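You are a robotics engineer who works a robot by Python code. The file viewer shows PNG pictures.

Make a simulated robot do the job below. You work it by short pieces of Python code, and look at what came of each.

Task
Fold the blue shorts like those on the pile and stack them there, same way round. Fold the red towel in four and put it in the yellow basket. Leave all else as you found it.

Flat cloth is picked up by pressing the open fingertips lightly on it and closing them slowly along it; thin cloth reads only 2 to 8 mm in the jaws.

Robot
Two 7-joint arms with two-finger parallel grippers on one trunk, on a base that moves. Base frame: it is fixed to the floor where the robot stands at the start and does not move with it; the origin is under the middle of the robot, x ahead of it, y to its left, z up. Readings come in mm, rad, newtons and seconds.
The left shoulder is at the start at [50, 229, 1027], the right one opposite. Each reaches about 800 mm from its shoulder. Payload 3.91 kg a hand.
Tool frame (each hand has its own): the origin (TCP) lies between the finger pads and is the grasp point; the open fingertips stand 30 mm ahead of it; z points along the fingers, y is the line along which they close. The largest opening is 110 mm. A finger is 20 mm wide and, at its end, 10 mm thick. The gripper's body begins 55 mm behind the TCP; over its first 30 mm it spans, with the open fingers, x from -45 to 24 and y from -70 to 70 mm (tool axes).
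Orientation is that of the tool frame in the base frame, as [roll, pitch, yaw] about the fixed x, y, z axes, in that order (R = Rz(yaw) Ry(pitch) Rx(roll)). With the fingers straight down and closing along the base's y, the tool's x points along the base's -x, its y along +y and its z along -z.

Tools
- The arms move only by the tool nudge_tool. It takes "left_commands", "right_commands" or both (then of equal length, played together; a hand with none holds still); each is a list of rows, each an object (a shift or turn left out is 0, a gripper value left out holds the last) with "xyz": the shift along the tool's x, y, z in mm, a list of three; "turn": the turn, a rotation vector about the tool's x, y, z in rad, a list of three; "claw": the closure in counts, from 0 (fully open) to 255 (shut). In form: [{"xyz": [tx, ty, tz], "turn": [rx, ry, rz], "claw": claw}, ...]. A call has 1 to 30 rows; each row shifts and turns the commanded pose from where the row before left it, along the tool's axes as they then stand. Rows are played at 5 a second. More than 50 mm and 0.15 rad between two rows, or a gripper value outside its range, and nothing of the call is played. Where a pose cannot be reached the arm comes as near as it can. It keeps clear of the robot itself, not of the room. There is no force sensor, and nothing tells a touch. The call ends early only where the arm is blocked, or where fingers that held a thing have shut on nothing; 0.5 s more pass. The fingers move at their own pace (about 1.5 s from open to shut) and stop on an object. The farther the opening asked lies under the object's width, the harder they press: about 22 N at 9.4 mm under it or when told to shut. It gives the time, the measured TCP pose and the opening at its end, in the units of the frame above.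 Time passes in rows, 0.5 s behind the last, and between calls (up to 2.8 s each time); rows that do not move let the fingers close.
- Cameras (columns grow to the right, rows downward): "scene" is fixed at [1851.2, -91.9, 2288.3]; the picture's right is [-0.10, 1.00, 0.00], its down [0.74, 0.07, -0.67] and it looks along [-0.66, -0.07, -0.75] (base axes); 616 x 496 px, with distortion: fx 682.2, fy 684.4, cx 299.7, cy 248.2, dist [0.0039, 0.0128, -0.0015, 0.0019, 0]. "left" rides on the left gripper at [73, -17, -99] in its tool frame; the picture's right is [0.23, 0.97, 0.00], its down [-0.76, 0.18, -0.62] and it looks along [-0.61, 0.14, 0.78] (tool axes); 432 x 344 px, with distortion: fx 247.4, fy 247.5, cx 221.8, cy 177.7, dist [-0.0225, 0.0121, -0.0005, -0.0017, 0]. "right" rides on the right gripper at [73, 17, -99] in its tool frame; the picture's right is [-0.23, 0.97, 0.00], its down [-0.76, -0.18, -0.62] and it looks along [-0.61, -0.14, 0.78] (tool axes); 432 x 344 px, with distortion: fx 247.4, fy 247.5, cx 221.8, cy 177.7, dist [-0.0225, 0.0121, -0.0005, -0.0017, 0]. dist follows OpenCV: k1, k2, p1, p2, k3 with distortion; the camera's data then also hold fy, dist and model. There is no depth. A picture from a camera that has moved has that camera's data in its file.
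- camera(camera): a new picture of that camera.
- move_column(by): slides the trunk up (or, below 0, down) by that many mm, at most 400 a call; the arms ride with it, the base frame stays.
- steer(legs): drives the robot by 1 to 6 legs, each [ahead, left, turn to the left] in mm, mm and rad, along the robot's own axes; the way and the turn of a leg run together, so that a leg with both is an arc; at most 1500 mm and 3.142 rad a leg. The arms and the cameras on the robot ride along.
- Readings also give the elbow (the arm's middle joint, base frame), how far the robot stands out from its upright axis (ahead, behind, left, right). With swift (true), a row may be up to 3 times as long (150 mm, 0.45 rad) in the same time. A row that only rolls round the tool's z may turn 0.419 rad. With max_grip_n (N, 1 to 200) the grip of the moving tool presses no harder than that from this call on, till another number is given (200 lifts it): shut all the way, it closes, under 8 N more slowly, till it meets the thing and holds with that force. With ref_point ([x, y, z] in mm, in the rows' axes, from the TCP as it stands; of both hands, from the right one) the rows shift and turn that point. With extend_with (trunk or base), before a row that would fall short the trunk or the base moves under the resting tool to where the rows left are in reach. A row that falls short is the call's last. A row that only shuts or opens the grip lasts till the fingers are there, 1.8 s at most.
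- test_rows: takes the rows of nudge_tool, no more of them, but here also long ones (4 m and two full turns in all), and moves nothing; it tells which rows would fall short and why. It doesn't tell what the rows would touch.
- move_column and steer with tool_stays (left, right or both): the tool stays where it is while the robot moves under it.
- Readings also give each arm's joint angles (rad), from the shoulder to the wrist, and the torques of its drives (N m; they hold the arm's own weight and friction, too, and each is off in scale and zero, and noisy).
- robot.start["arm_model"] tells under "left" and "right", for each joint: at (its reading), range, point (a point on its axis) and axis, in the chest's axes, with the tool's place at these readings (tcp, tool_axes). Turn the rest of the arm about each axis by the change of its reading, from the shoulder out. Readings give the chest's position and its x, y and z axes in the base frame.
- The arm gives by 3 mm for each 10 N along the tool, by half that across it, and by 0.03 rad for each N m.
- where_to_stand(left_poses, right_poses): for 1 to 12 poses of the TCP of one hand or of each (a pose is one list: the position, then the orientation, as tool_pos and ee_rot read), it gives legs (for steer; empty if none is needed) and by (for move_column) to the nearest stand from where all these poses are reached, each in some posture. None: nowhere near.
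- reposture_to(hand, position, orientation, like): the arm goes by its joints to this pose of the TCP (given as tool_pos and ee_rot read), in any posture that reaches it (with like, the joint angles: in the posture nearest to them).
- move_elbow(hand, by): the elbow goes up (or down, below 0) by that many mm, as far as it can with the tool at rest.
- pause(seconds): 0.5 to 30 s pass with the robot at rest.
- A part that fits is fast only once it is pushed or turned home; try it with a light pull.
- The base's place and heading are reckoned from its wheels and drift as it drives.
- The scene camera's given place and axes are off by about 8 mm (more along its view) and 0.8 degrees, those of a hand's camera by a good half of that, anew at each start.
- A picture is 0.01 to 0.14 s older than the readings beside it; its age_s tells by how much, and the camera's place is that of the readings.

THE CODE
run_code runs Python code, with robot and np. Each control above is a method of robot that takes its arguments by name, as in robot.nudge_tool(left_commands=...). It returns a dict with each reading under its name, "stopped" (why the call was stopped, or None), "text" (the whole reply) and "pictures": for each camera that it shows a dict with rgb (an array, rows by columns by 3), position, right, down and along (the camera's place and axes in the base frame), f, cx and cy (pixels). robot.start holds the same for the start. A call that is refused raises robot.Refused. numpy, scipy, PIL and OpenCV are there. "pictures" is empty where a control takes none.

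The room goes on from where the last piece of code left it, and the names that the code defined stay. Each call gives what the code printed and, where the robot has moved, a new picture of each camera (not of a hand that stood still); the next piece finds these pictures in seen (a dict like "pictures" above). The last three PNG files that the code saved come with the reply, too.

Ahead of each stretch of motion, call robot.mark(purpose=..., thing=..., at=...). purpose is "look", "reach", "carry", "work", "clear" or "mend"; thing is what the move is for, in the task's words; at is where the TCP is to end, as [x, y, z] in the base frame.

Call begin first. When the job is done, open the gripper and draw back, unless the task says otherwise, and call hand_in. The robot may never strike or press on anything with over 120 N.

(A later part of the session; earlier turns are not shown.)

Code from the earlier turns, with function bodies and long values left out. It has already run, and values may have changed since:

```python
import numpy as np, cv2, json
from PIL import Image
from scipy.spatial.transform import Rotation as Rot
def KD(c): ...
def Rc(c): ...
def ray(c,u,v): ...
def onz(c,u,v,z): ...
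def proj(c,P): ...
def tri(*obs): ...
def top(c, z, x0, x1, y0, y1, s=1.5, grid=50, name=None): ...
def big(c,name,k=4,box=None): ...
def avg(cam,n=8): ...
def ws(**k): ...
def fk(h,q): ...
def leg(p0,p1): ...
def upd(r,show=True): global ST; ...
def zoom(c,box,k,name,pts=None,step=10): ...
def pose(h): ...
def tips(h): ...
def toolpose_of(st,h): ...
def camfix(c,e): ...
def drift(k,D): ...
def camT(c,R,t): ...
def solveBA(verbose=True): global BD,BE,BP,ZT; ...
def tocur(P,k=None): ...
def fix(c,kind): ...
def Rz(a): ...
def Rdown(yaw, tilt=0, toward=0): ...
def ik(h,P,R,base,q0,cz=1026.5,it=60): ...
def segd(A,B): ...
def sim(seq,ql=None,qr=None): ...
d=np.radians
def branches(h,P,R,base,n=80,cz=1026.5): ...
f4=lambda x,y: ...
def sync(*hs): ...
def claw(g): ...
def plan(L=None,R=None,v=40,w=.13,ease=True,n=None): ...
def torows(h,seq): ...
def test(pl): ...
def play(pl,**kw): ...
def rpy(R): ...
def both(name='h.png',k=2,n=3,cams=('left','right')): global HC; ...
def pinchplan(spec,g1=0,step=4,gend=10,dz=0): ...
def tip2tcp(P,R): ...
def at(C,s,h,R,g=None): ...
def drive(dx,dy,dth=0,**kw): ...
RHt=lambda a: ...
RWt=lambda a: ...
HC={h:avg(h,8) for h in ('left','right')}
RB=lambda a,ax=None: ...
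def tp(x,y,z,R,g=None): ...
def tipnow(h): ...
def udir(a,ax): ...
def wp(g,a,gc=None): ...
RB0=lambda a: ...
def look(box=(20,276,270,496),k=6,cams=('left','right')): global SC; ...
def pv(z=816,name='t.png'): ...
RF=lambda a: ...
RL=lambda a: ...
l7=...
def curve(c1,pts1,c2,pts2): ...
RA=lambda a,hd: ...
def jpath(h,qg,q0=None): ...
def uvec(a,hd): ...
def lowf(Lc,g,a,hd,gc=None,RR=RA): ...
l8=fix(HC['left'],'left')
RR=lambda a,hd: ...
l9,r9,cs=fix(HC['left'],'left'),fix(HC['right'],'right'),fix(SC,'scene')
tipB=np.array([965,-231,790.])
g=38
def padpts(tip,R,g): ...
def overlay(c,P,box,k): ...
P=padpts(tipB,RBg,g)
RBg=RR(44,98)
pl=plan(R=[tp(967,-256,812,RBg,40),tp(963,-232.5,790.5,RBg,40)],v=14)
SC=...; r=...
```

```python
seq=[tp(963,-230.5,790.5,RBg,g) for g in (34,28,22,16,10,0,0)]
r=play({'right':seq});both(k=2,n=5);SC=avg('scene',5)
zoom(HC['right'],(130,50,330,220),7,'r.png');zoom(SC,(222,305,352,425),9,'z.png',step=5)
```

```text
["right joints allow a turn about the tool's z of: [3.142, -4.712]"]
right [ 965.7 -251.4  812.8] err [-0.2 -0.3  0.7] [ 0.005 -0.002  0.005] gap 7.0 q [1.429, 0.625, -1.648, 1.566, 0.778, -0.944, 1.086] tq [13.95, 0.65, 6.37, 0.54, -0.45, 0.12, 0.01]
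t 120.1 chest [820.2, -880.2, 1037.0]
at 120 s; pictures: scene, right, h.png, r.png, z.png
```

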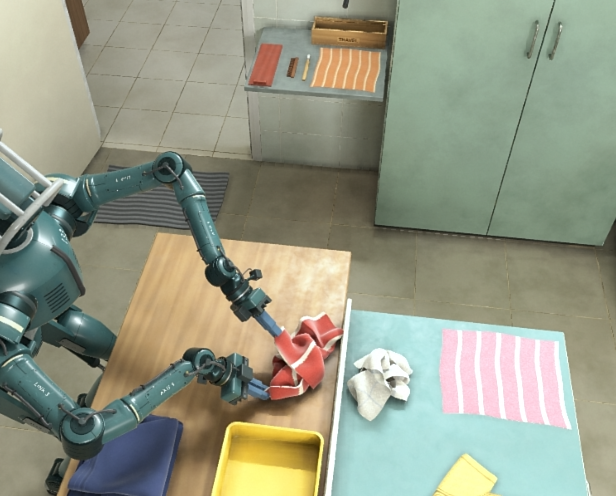

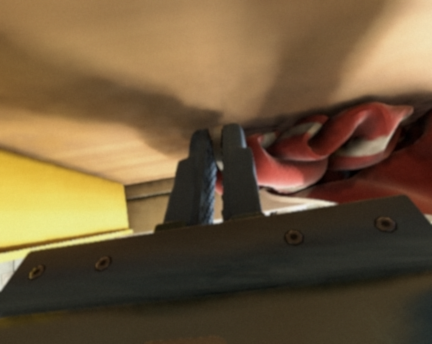

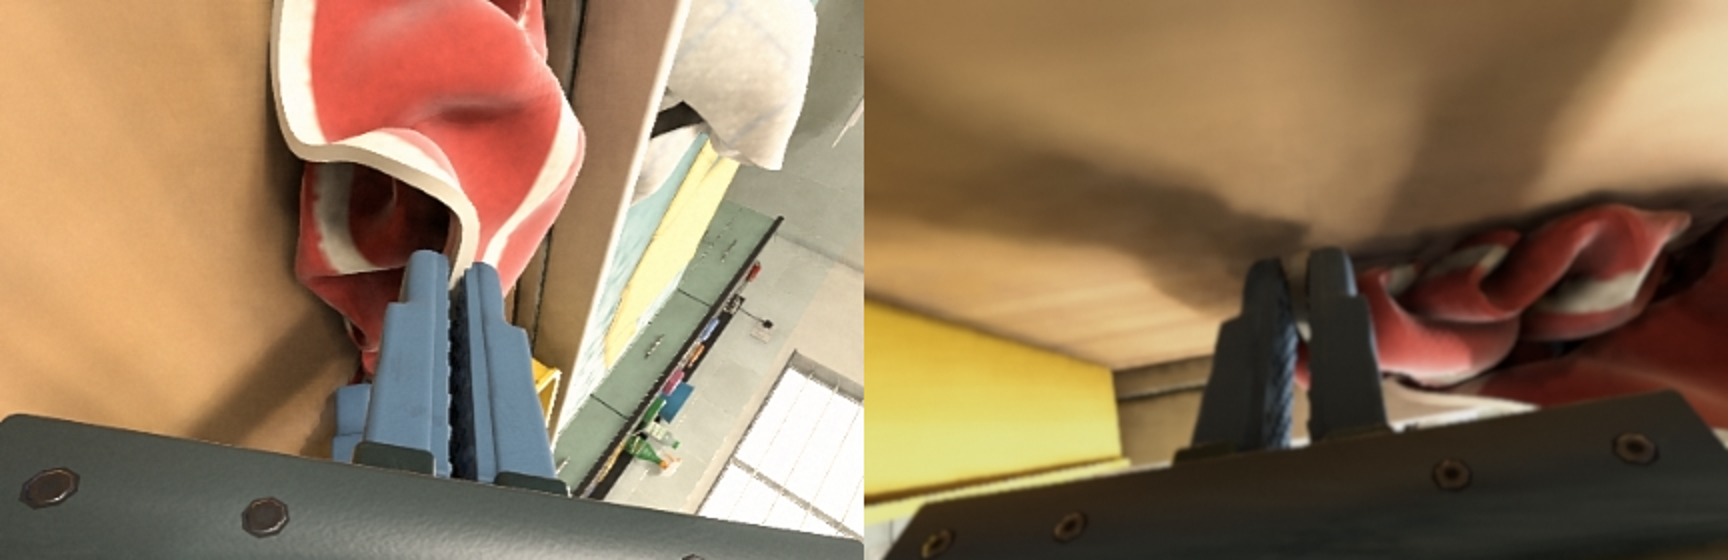

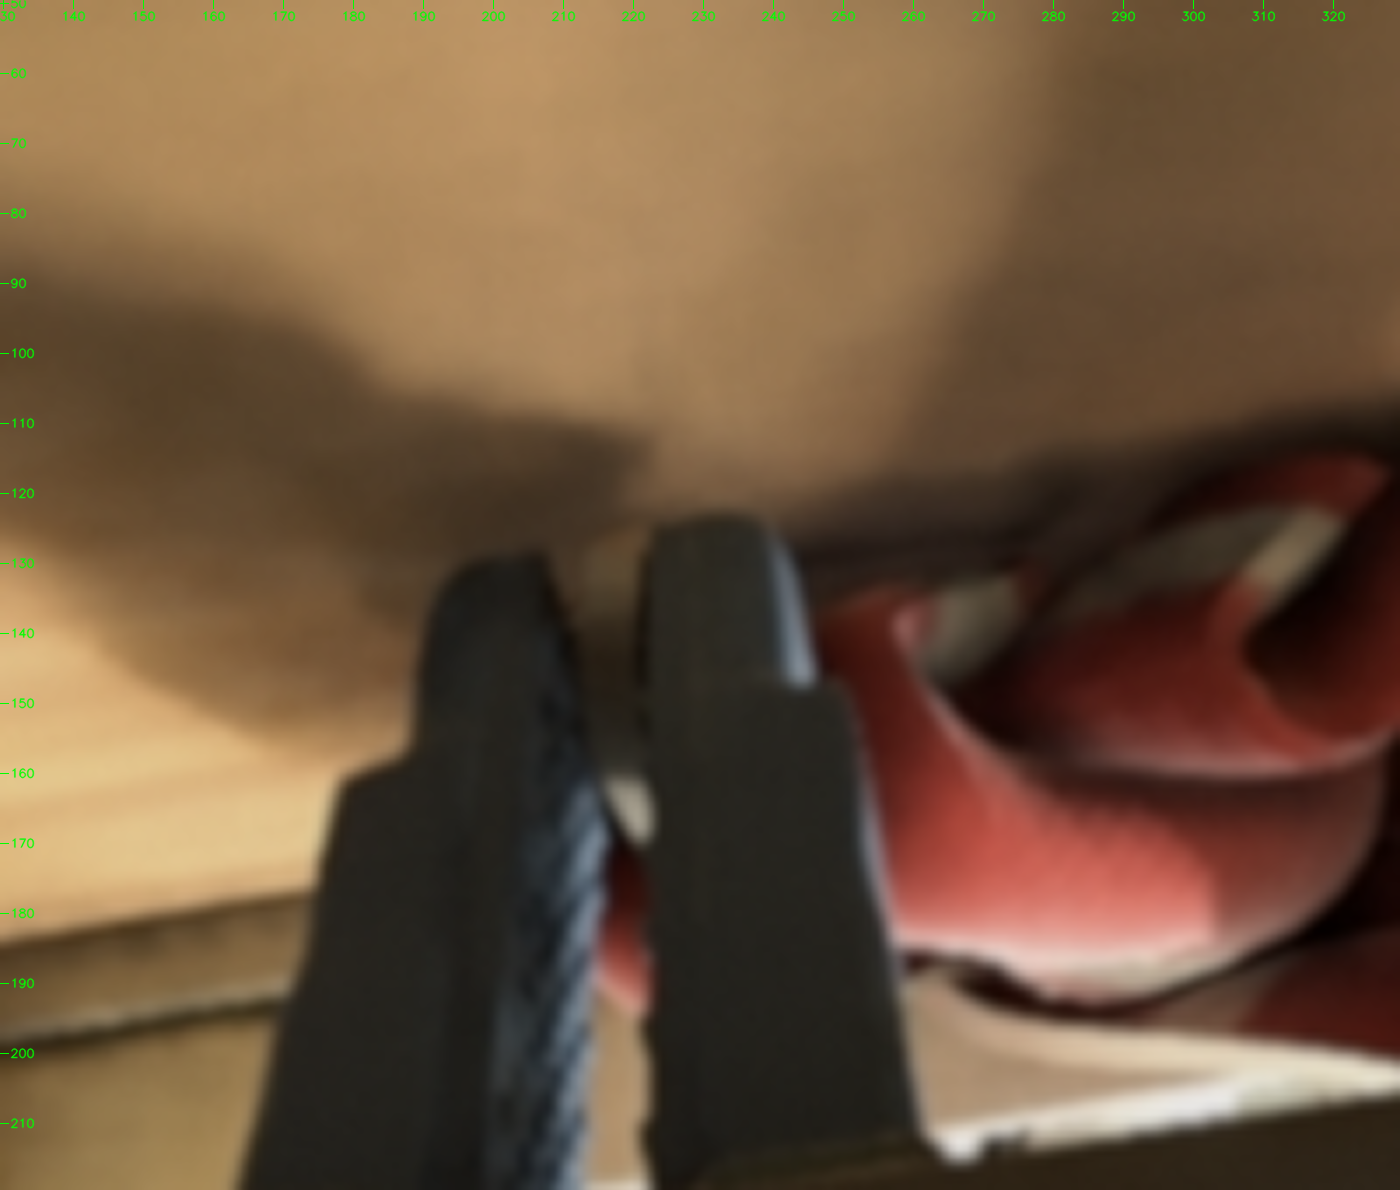

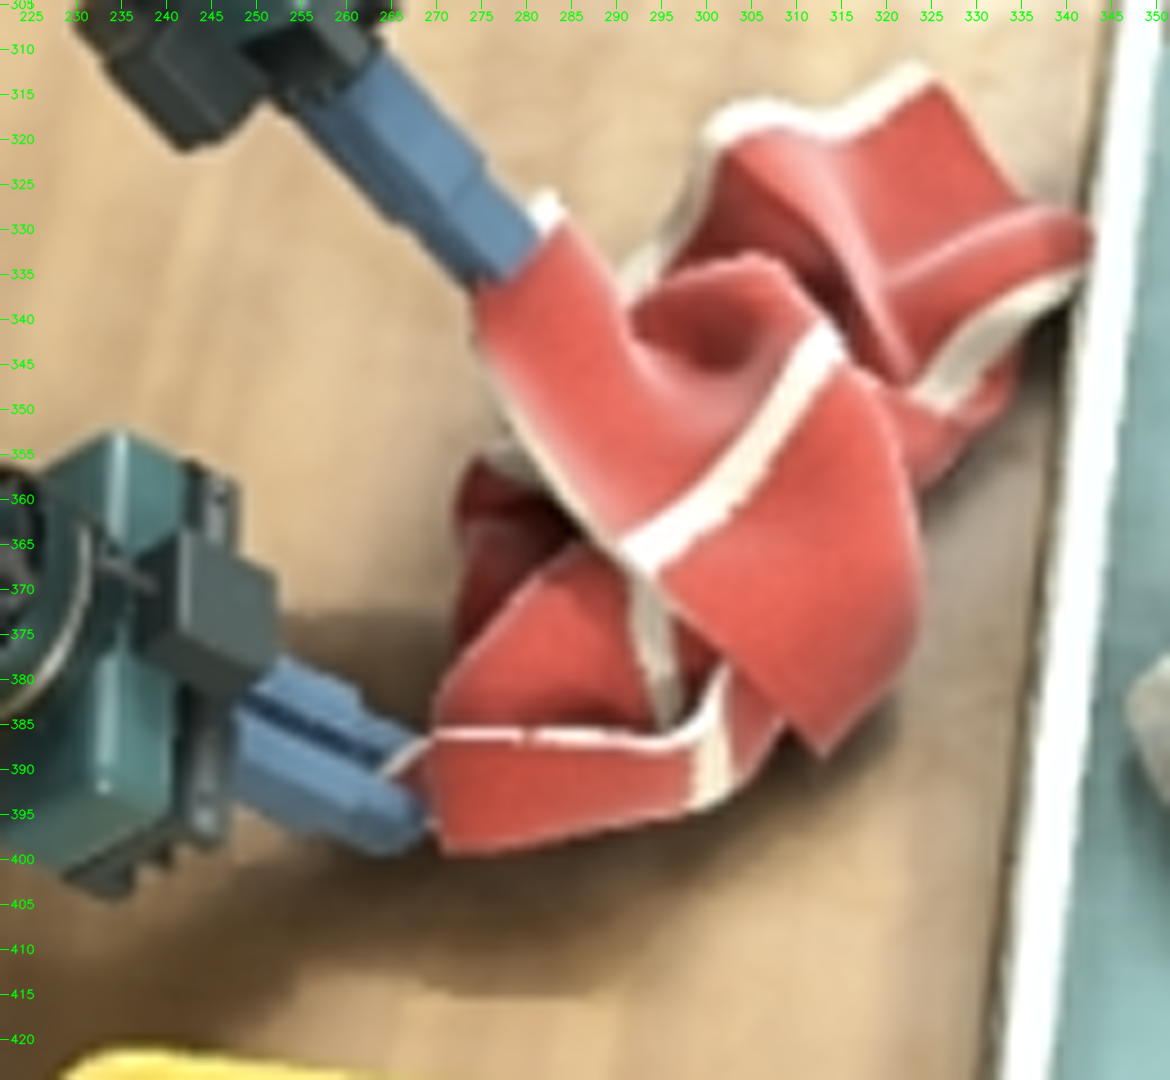

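```python
def Rh(side,inw,fwd):
    # hanging grip: closing along y; fingers leaned inward (in the towel's plane) and forward
    s=1 if side=='left' else -1
    R0=Rdown(d(180) if side=='left' else 0.)
    return Rot.from_rotvec([d(fwd),0,0]).as_matrix()@Rot.from_rotvec([0,-s*d(inw),0]).as_matrix()@R0
print(Rh('left',35,30)[:,2].round(2),Rh('right',10,30)[:,2].round(2))
robot.mark(purpose='work',thing='red towel',at=[960,-490,1160])
pl=plan(L=[tp(810,-238,875,RA(48,60)),tp(765,-285,915,Rh('left',28,38))],R=[tp(966,-245,825,RR(38,104)),tp(975,-290,895,Rdown(d(-45),d(25),d(110)))],v=25)
r=test(pl)
if 'every row' in r['text']:
    r=play(pl);look((130,240,380,460))
```

```text
[ 0.57  0.41 -0.71] [-0.17  0.49 -0.85]
7 rows; test: every row is in reach
["left joints allow a turn about the tool's z of: [2.443, -3.84]", "right joints allow a turn about the tool's z of: [2.793, -3.142]"]
left [ 750.7 -301.5  936.7] err [-0.2 -0.2  0.8] [ 0.003 -0.001  0.004] gap 3.0 q [2.021, 0.59, -2.082, 1.703, 1.546, -0.534, -0.524] tq [19.19, -0.4, 5.45, -1.73, -0.09, 0.48, 0.08]
right [ 979.1 -302.5  922.6] err [-0.2 -0.6  0.4] [-0.005  0.002 -0.001] gap 3.0 q [1.716, 0.681, -1.597, 1.576, 1.454, -1.267, 0.141] tq [14.83, -0.7, 6.56, -0.79, -0.19, 0.22, -0.06]
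t 122.0 chest [820.1, -880.3, 1037.4]
at 123 s; pictures: scene, right, left, h.png, z.png
```

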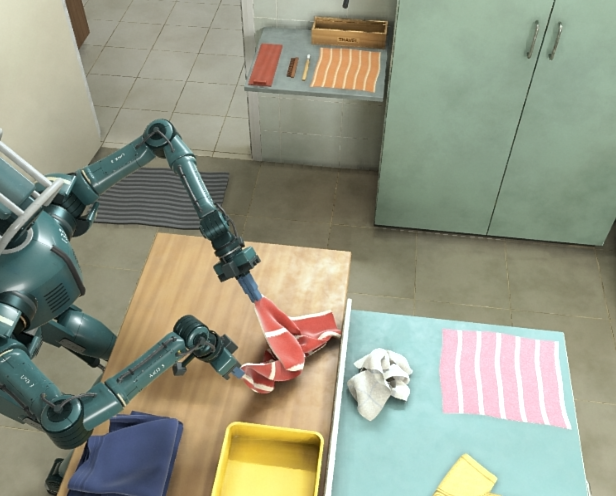

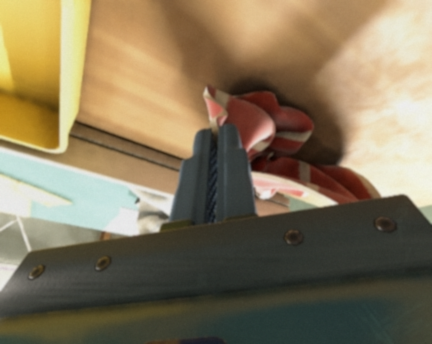

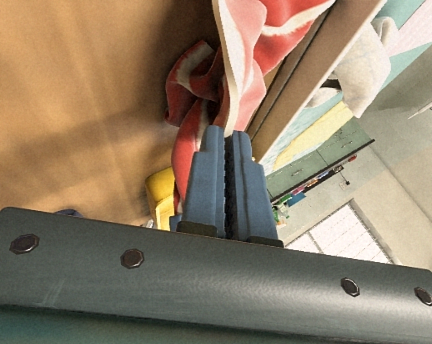

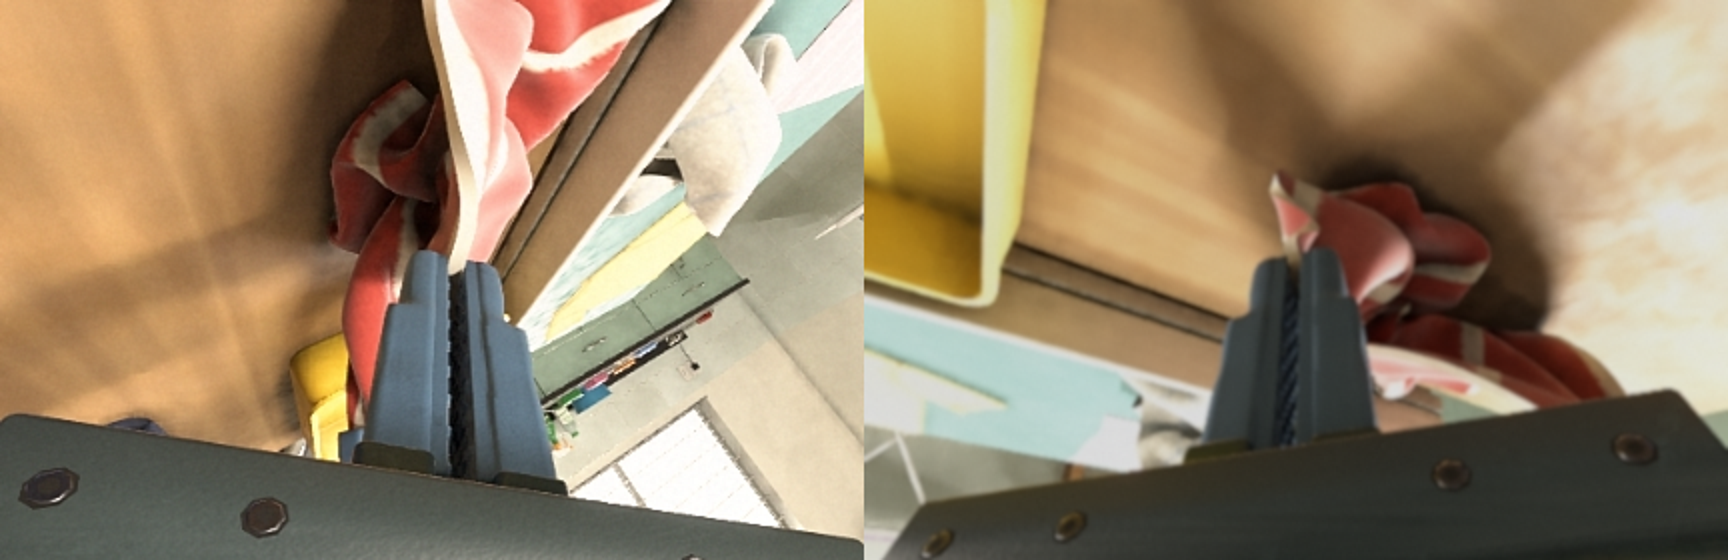

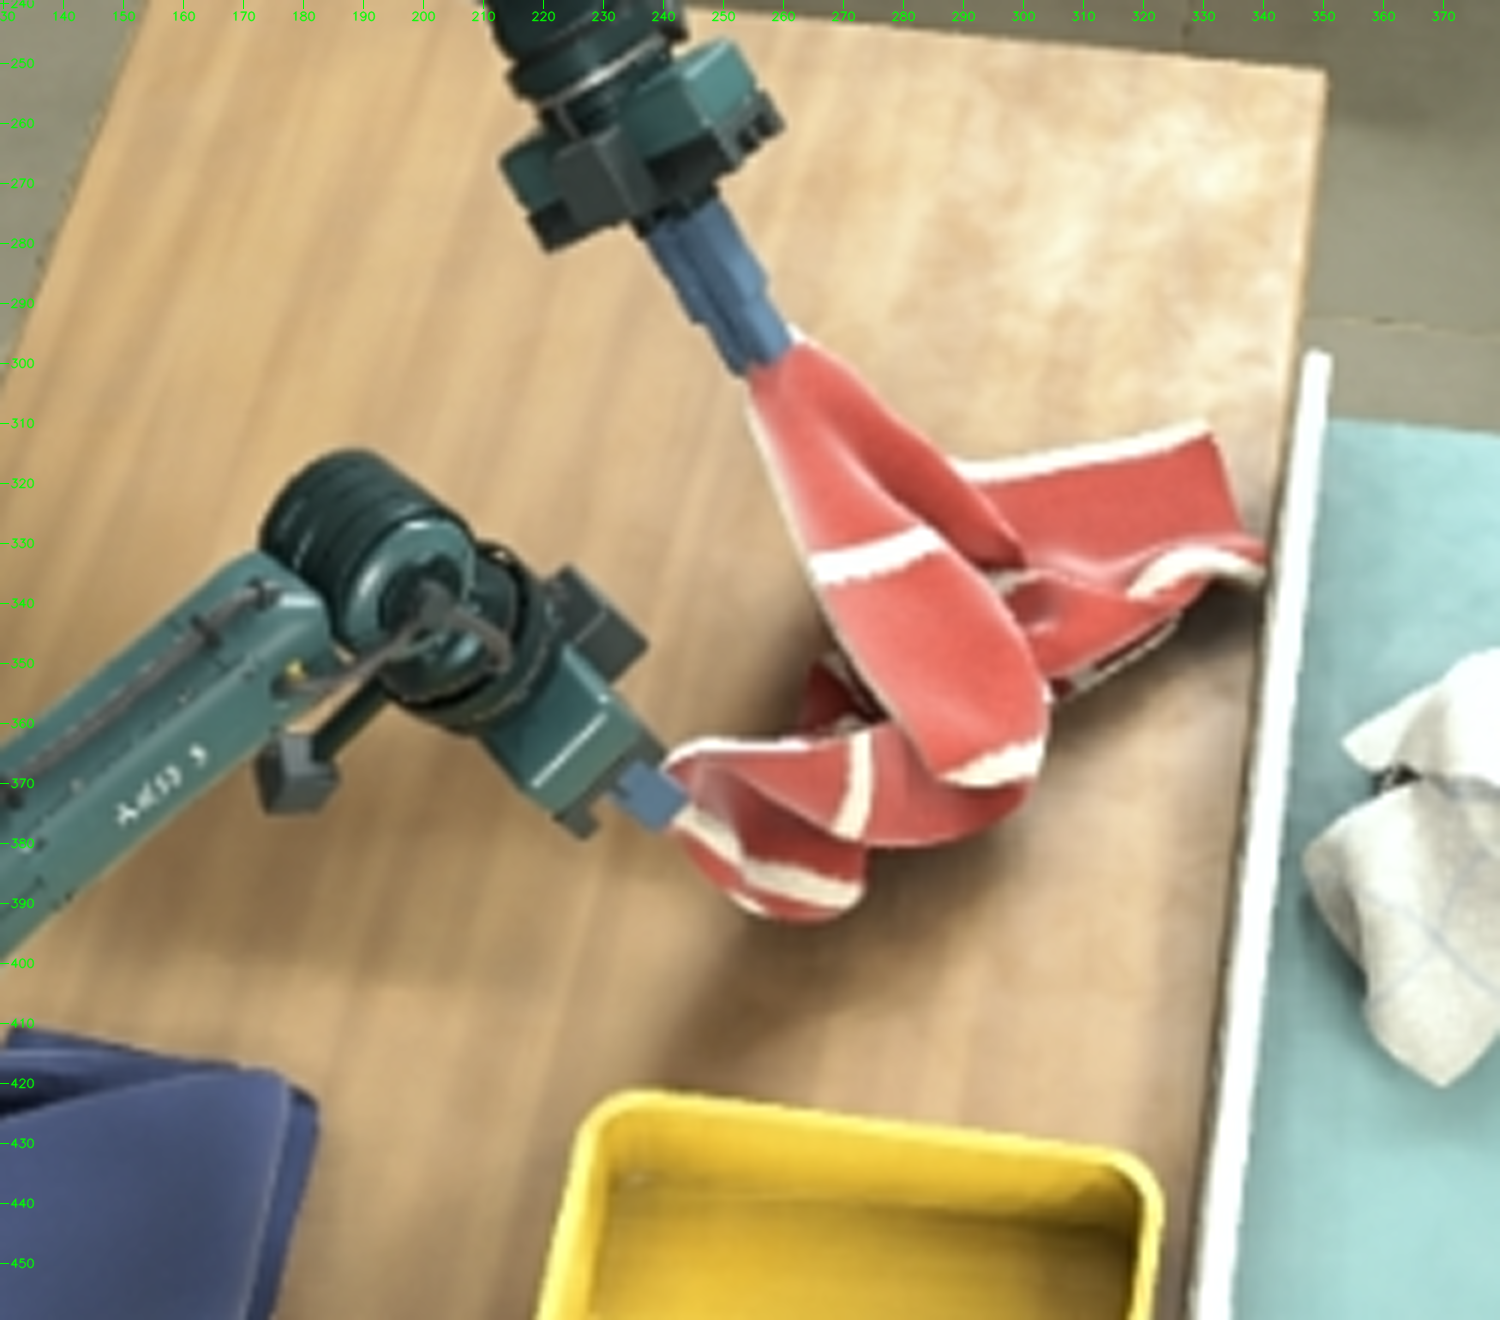

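```python
pl=plan(L=[tp(680,-370,985,Rh('left',32,33)),tp(610,-450,1035,Rh('left',35,30))],R=[tp(975,-370,980,Rdown(d(-15),d(28),d(100))),tp(970,-450,1035,Rh('right',15,30))],v=28)
r=test(pl)
if 'every row' in r['text']:
    r=play(pl);look((110,170,360,420))
```

```text
11 rows; test: every row is in reach
["left joints allow a turn about the tool's z of: [2.094, -4.014]", "right joints allow a turn about the tool's z of: [3.316, -2.618]"]
left [ 593.4 -463.5 1057.1] err [ 0.6 -1.2  0.8] [0.001 0.002 0.   ] gap 3.0 q [2.365, 1.312, -1.906, 2.073, 2.089, -1.084, -0.972] tq [10.94, -4.53, 5.12, -1.31, 0.24, 0.39, 0.08]
right [ 978.5 -463.8 1060.5] err [0.7 0.7 0.4] [-0.001 -0.001  0.   ] gap 3.0 q [2.019, 0.967, -1.407, 2.129, 1.693, -1.442, -0.412] tq [9.51, -2.11, 5.75, -2.67, -0.36, 0.3, -0.03]
t 125.2 chest [820.1, -880.2, 1036.0]
at 126 s; pictures: scene, right, left, h.png, z.png
```

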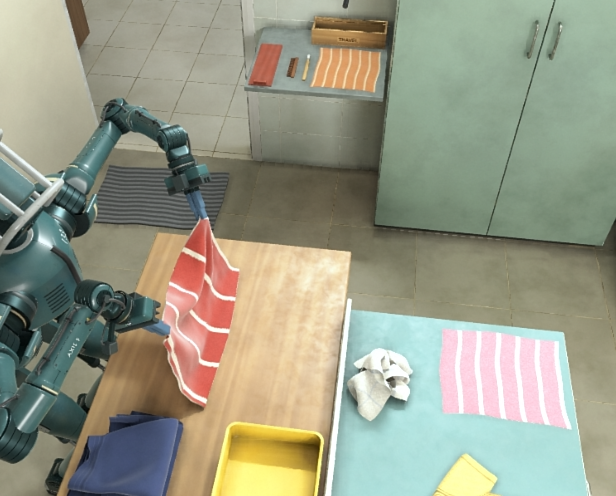

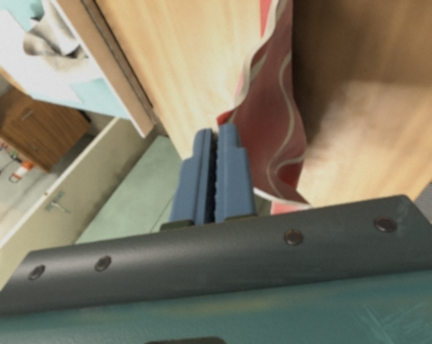

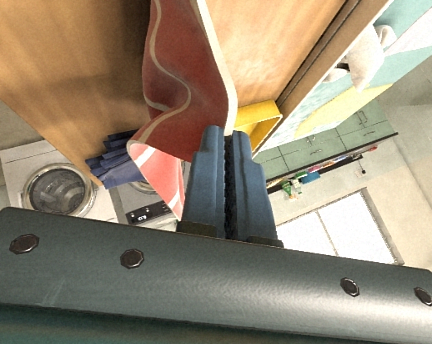

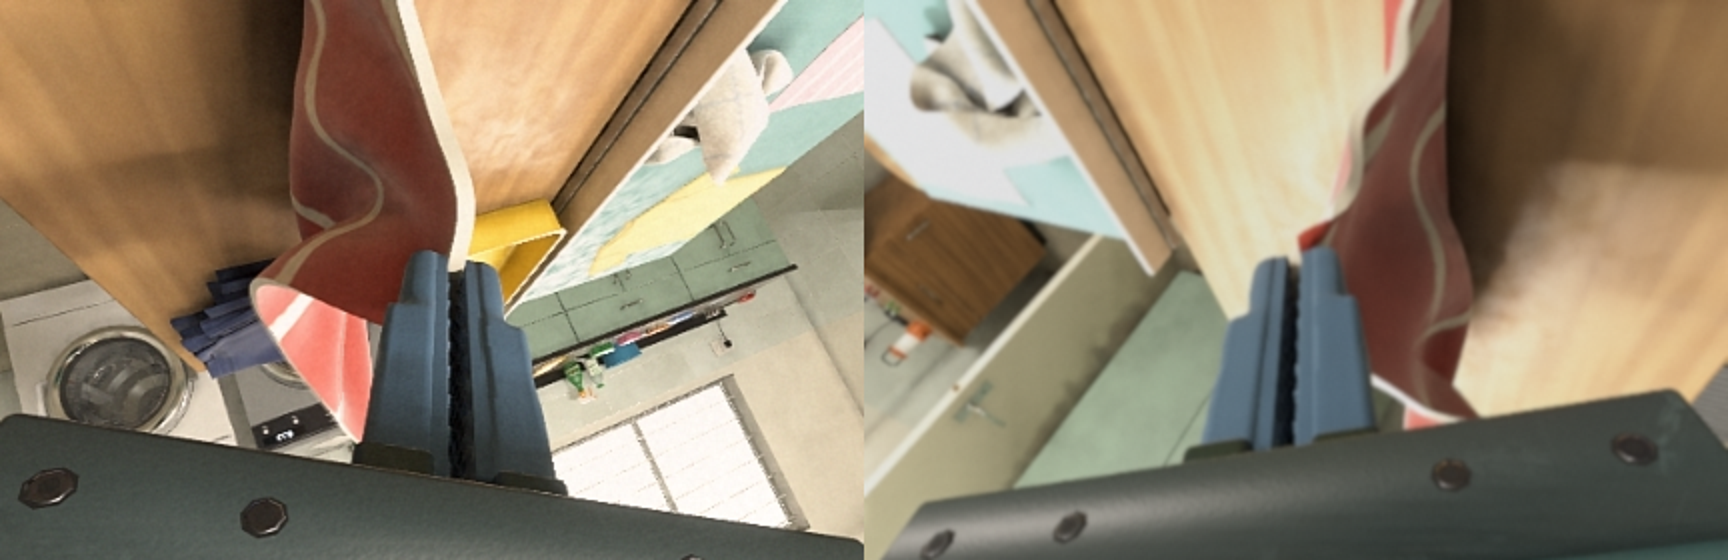

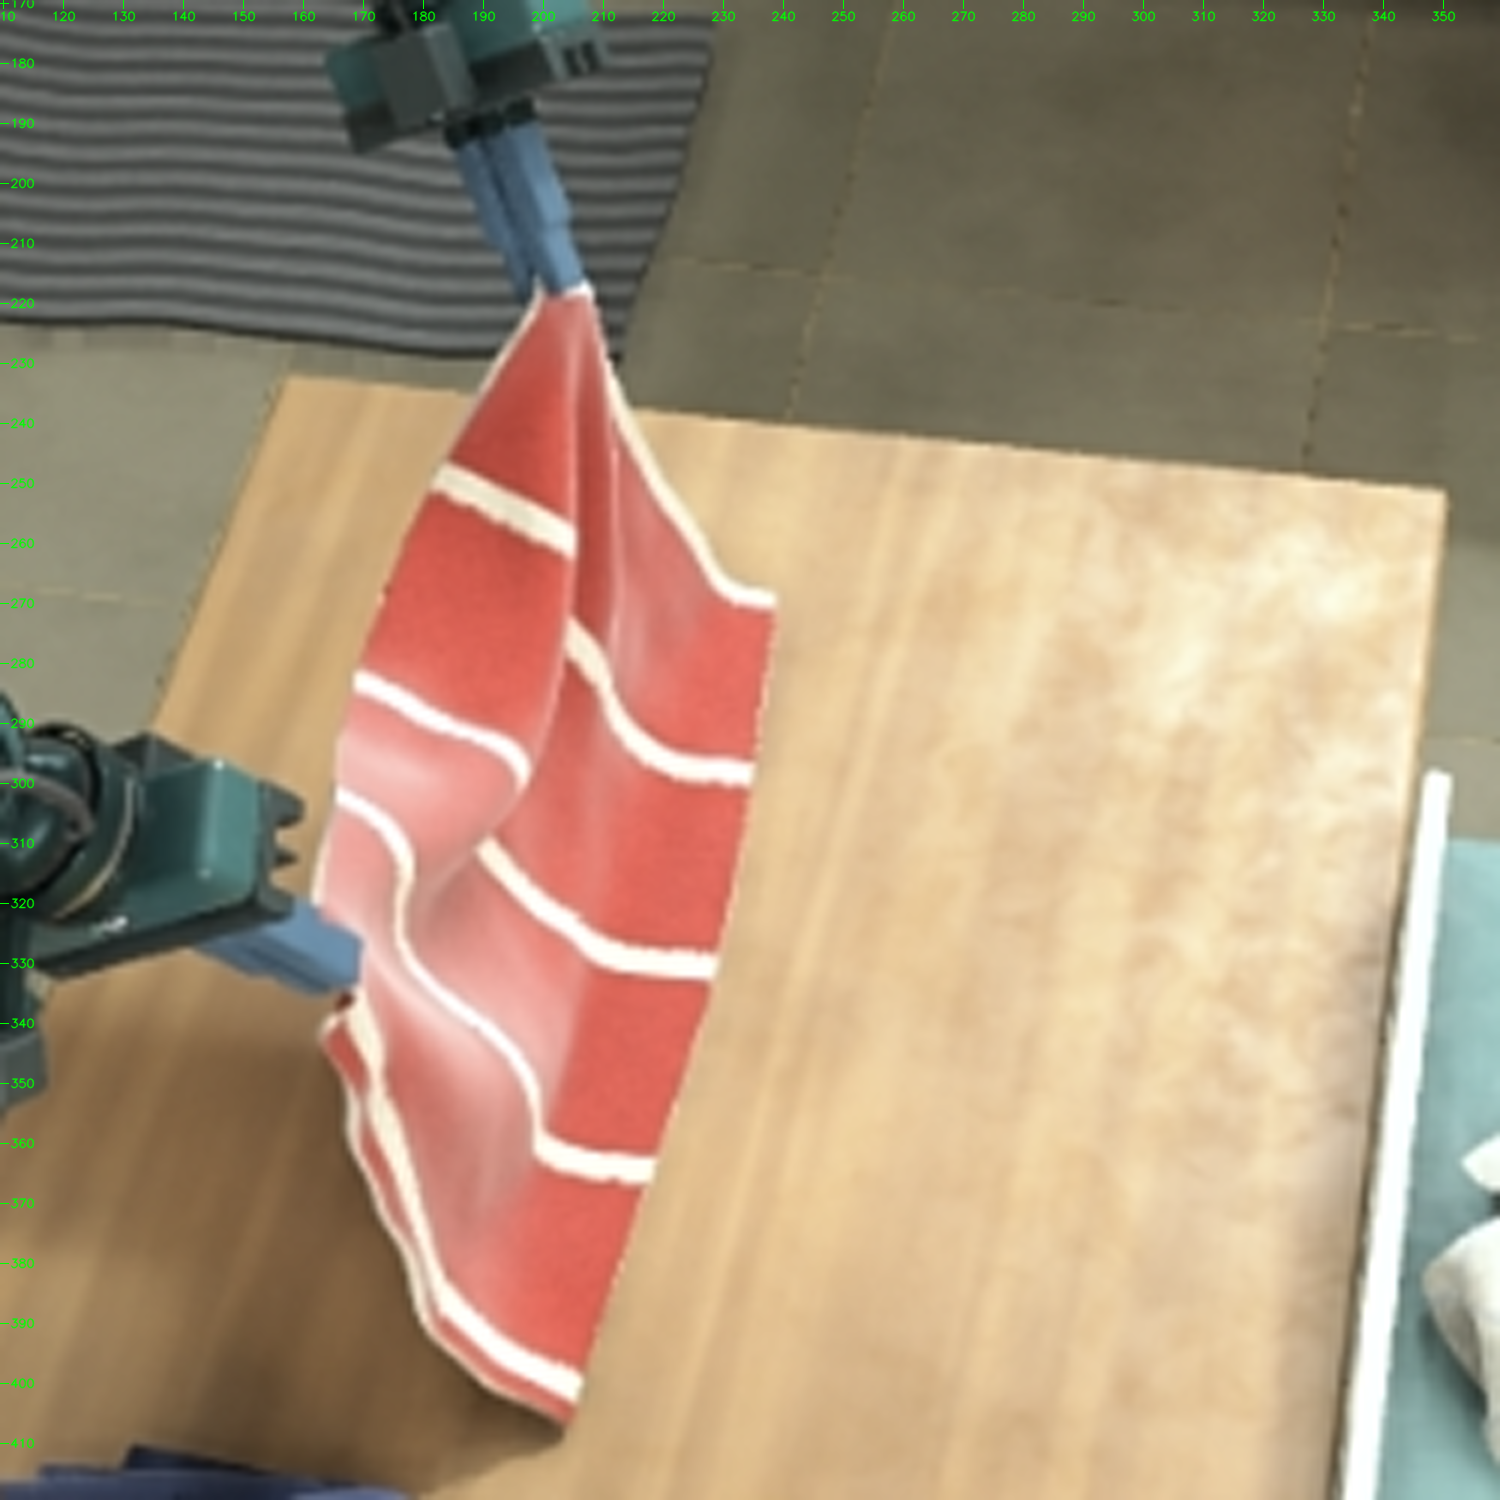

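```python
SC=avg('scene',8);cs=fix(SC,'scene')
for n,uv in dict(C=(238.5,268.8),s1=(235,298.5),s2=(228.7,330.5),s3=(218.5,364.7),s4=(206,401),D=(203.8,408)).items(): print(n,onz(cs,*uv,784).round(1))
print('tips',tipnow('left'),tipnow('right'),proj(cs,[tipnow('left'),tipnow('right')]).round(1))
top(cs,784,480,1100,-620,-250,2.2,grid=50,name='t.png')
```

```text
C [ 563.3 -382.3  784. ]
s1 [ 672.3 -371.3  784. ]
s2 [ 781.9 -367.   784. ]
s3 [ 891.4 -371.7  784. ]
s4 [ 999.  -380.5  784. ]
D [1018.7 -381.6  784. ]
tips [ 610.5 -451.2 1035.8] [ 970.8 -449.3 1035.4] [[202.5 216.7]
 [167.4 329.5]]
at 127 s; pictures: t.png
```

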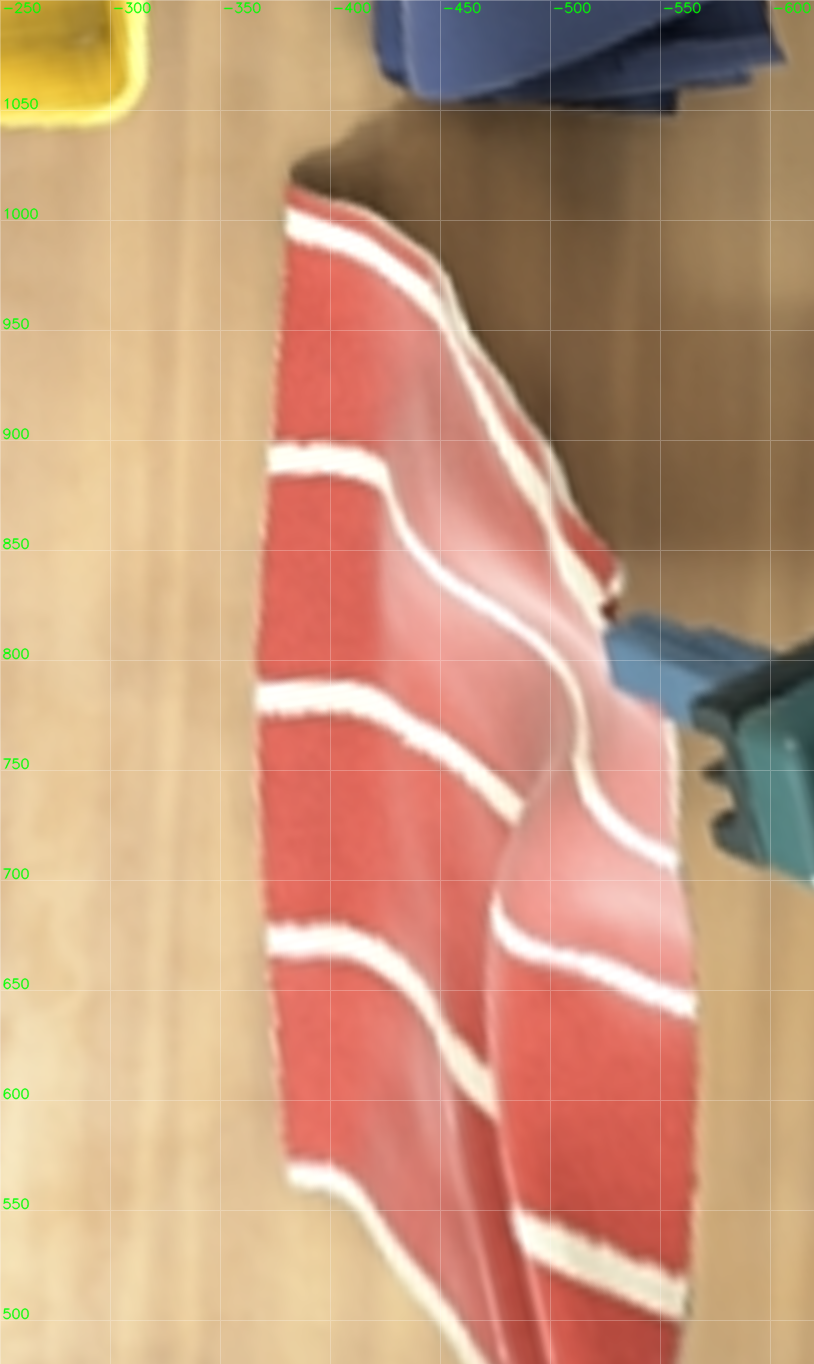

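```python
robot.mark(purpose='work',thing='red towel',at=[1001,-385,826])
pl=plan(L=[tp(588,-478,1010,Rh('left',35,22)),tp(581,-520,960,Rh('left',35,12)),tp(581,-570,905,Rh('left',35,3))],
        R=[tp(987,-478,1010,Rh('right',15,22)),tp(993,-520,960,Rh('right',15,12)),tp(993,-570,905,Rh('right',15,3))],v=22)
r=test(pl)
if 'every row' in r['text']:
    r=play(pl);look((90,200,340,450))
    top(fix(SC,'scene'),784,480,1100,-680,-250,2.2,grid=50,name='t.png')
```

```text
9 rows; test: every row is in reach
["left joints allow a turn about the tool's z of: [2.094, -3.84]", "right joints allow a turn about the tool's z of: [3.316, -2.618]"]
left [ 564.  -572.4  929.6] err [ 0.2 -1.1  0.1] [ 0.002  0.001 -0.002] gap 3.0 q [2.192, 1.606, -1.993, 2.29, 2.128, -1.306, -0.916] tq [6.11, -4.49, 4.14, -0.52, 0.69, 0.21, -0.07]
right [1000.7 -571.6  933.9] err [-0.1 -0.1 -0. ] [ 0.001  0.003 -0.002] gap 3.0 q [1.833, 1.162, -1.513, 2.389, 1.894, -1.429, -0.328] tq [7.48, -1.68, 5.09, -2.25, 0.05, 0.14, -0.03]
t 129.5 chest [820.1, -880.3, 1036.4]
at 130 s; pictures: scene, right, left, h.png, z.png, t.png
```

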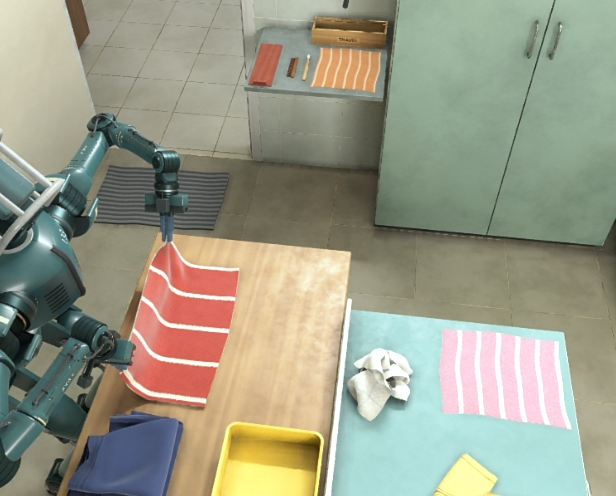

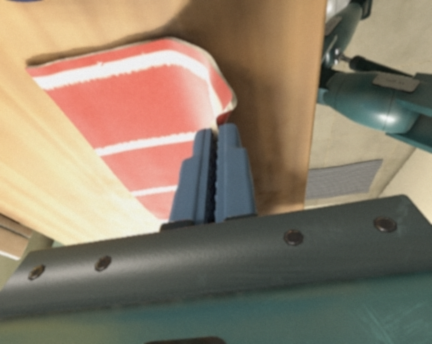

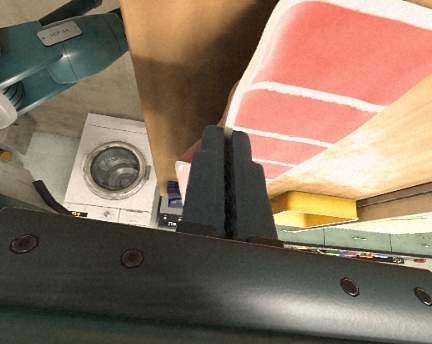

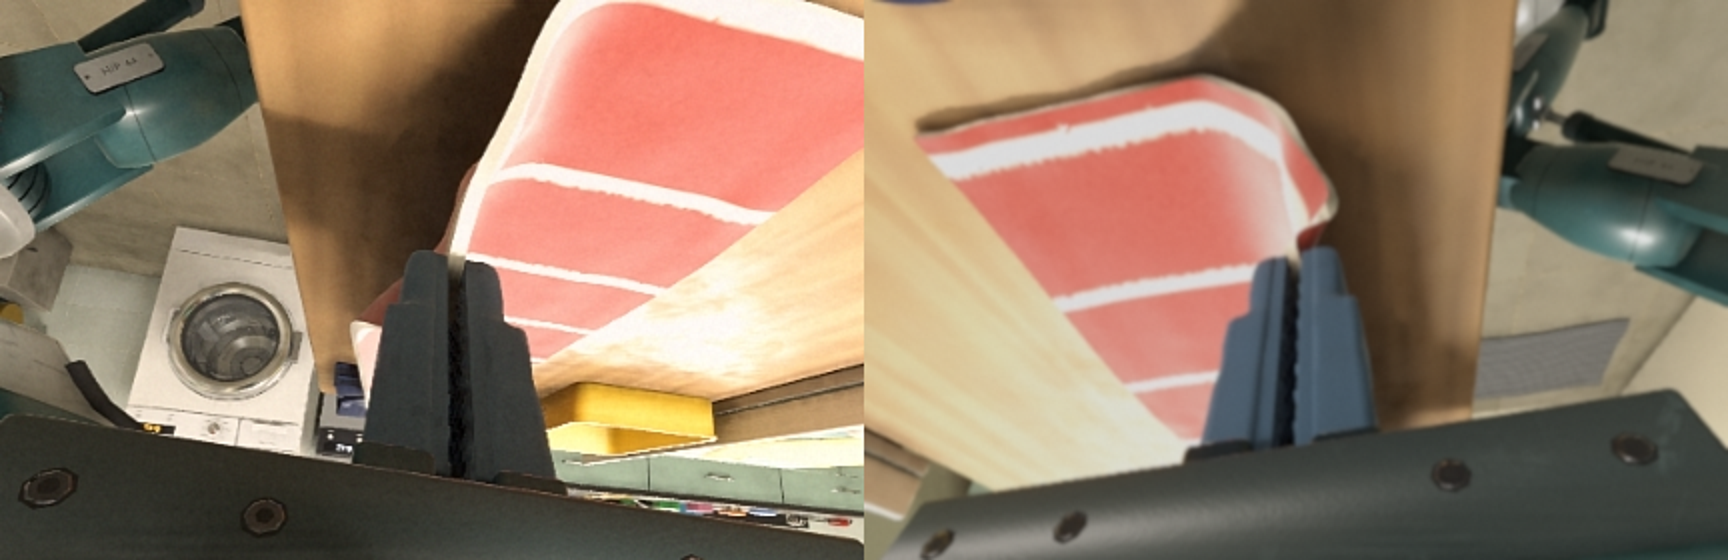

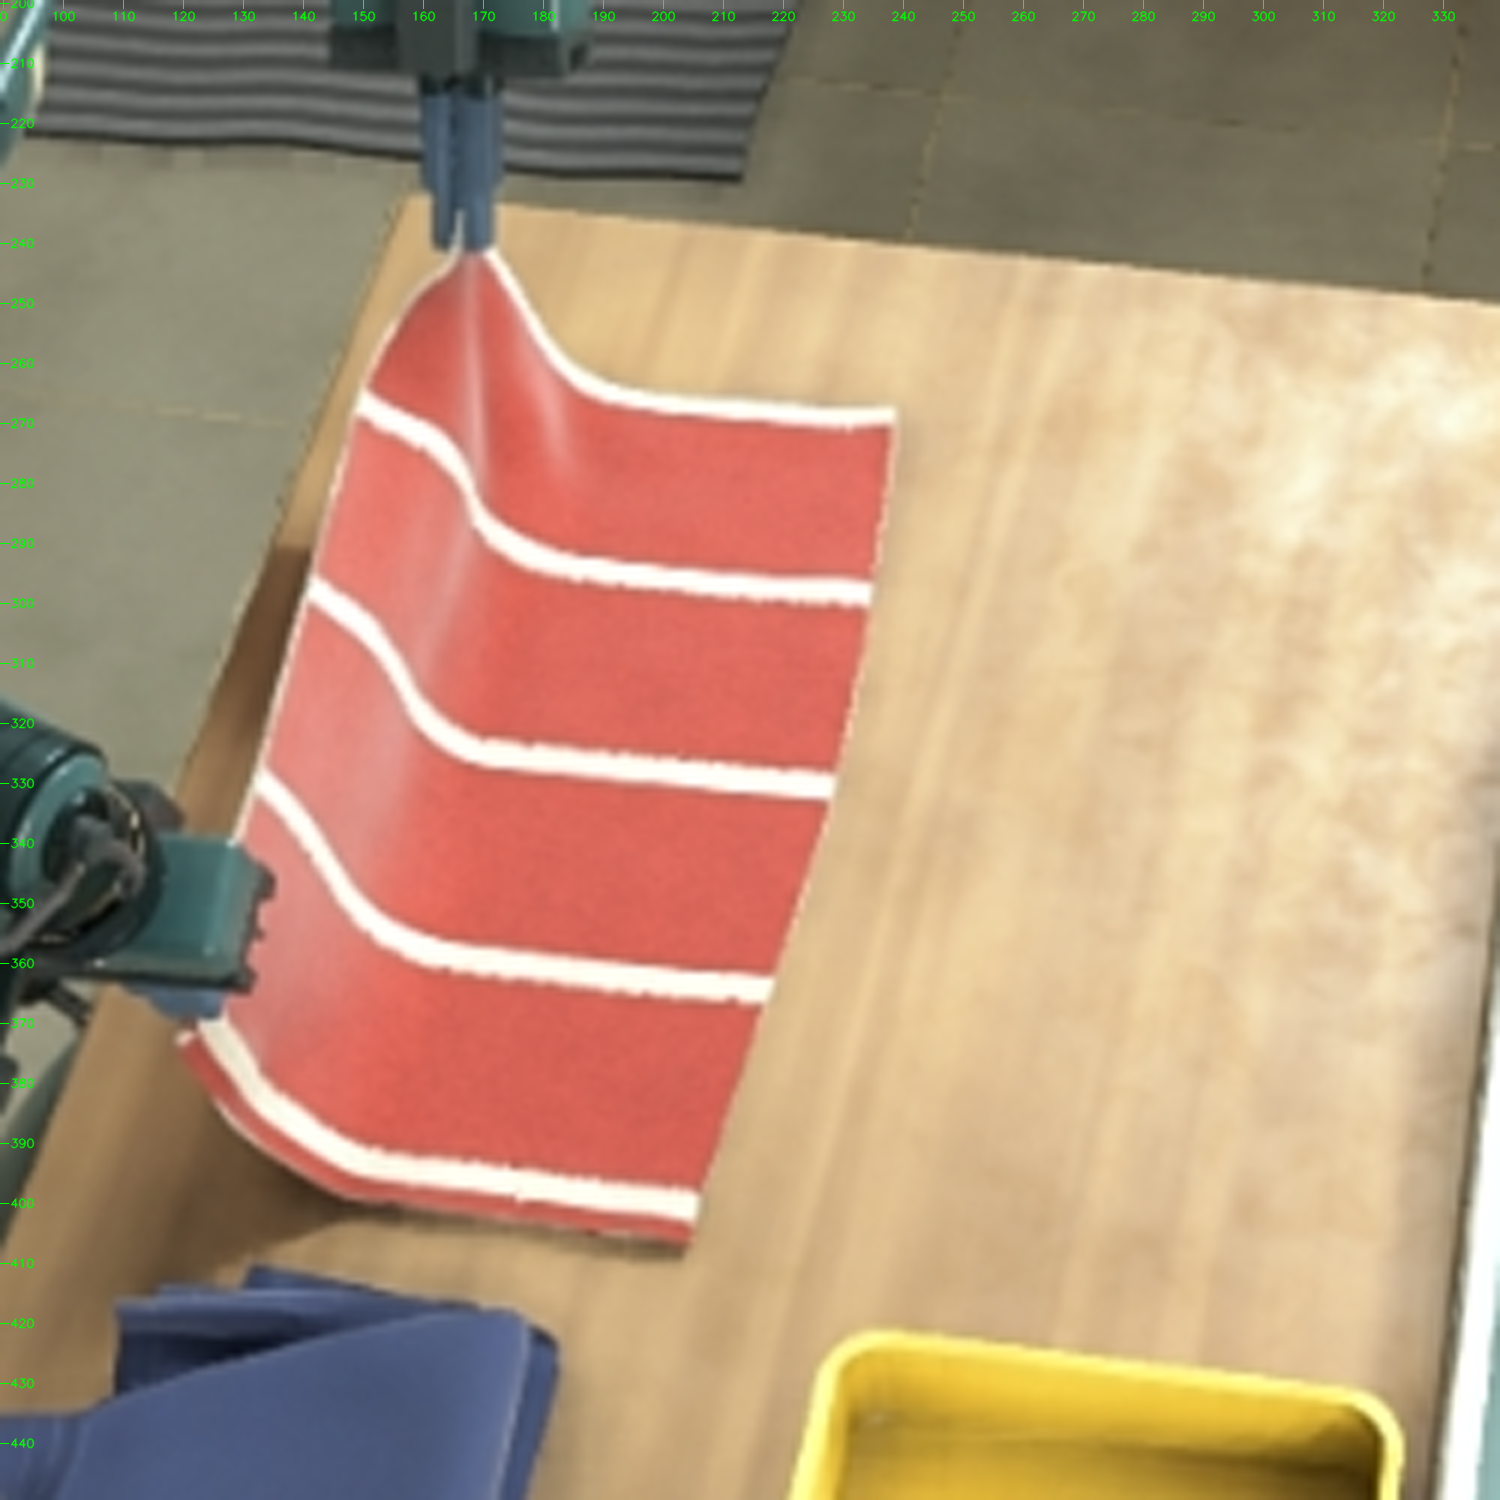

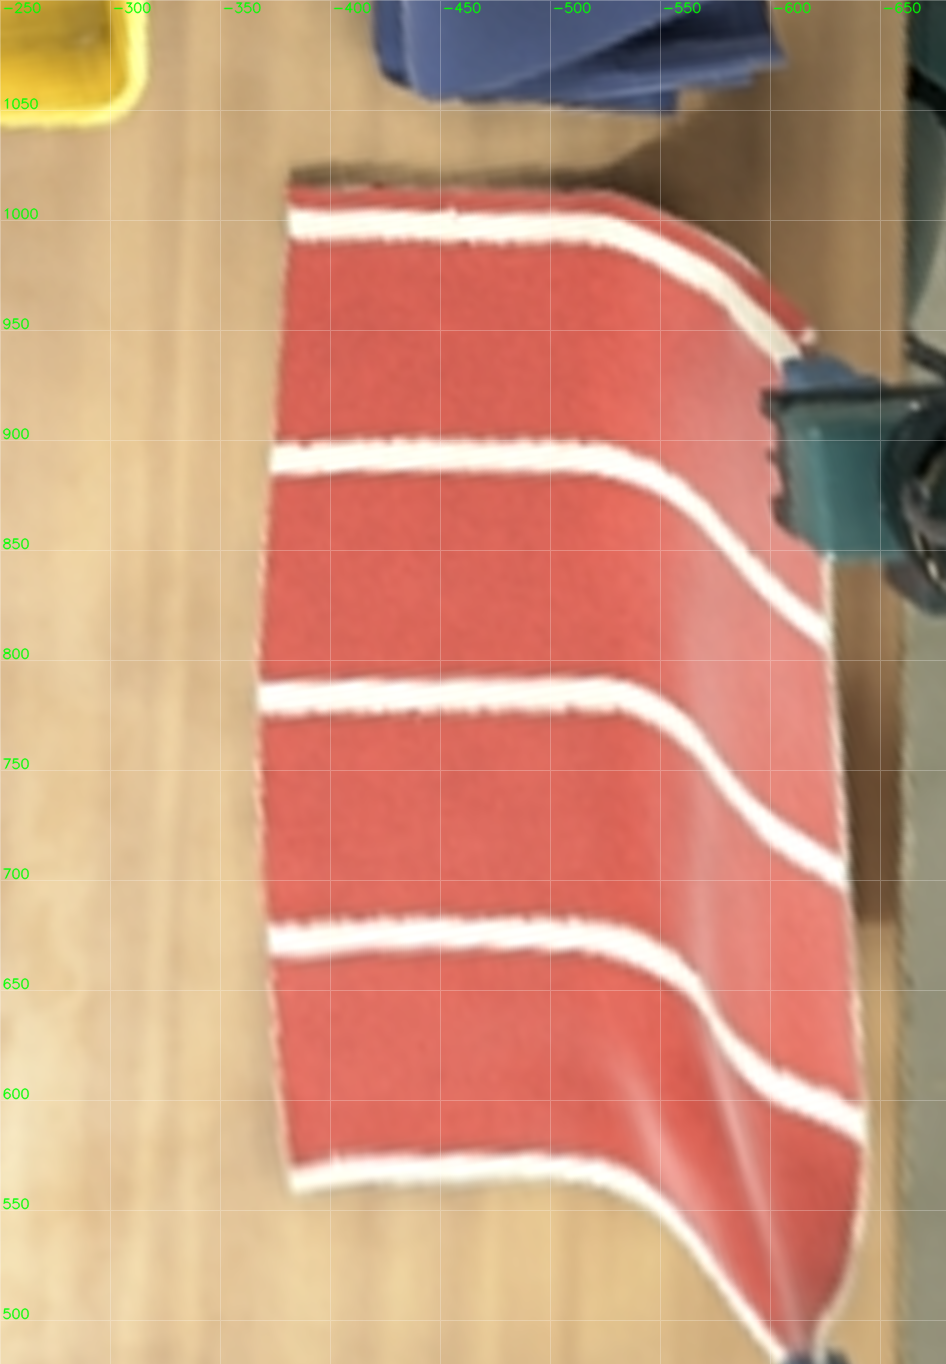

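```python
pl=plan(L=[tp(578,-530,912,Rh('left',35,-6)),tp(577,-475,895,Rh('left',35,-15)),tp(577,-430,855,Rh('left',35,-23))],
        R=[tp(996,-530,912,Rh('right',15,-6)),tp(996,-475,895,Rh('right',15,-15)),tp(996,-430,855,Rh('right',15,-23))],v=22)
r=test(pl)
if 'every row' in r['text']:
    r=play(pl);look((90,200,340,450))
```

```text
9 rows; test: every row is in reach
["left joints allow a turn about the tool's z of: [1.92, -4.363]", "right joints allow a turn about the tool's z of: [4.014, -2.269]"]
left [ 560.5 -421.2  877.7] err [ 0.7 -0.8  0.1] [0.007 0.    0.   ] gap 3.0 q [1.817, 0.949, -1.995, 1.415, 2.463, -1.477, -1.134] tq [17.95, -1.02, 4.98, -0.69, 0.64, -0.31, 0.11]
right [1004.2 -419.   882.1] err [ 0.4 -0.3  0.4] [ 0.    -0.001  0.001] gap 3.0 q [1.634, 0.719, -1.621, 1.45, 2.08, -1.677, -0.764] tq [13.77, 0.37, 6.77, -0.15, 0.41, -0.08, -0.05]
t 132.3 chest [820.1, -880.4, 1036.8]
at 133 s; pictures: scene, right, left, h.png, z.png
```

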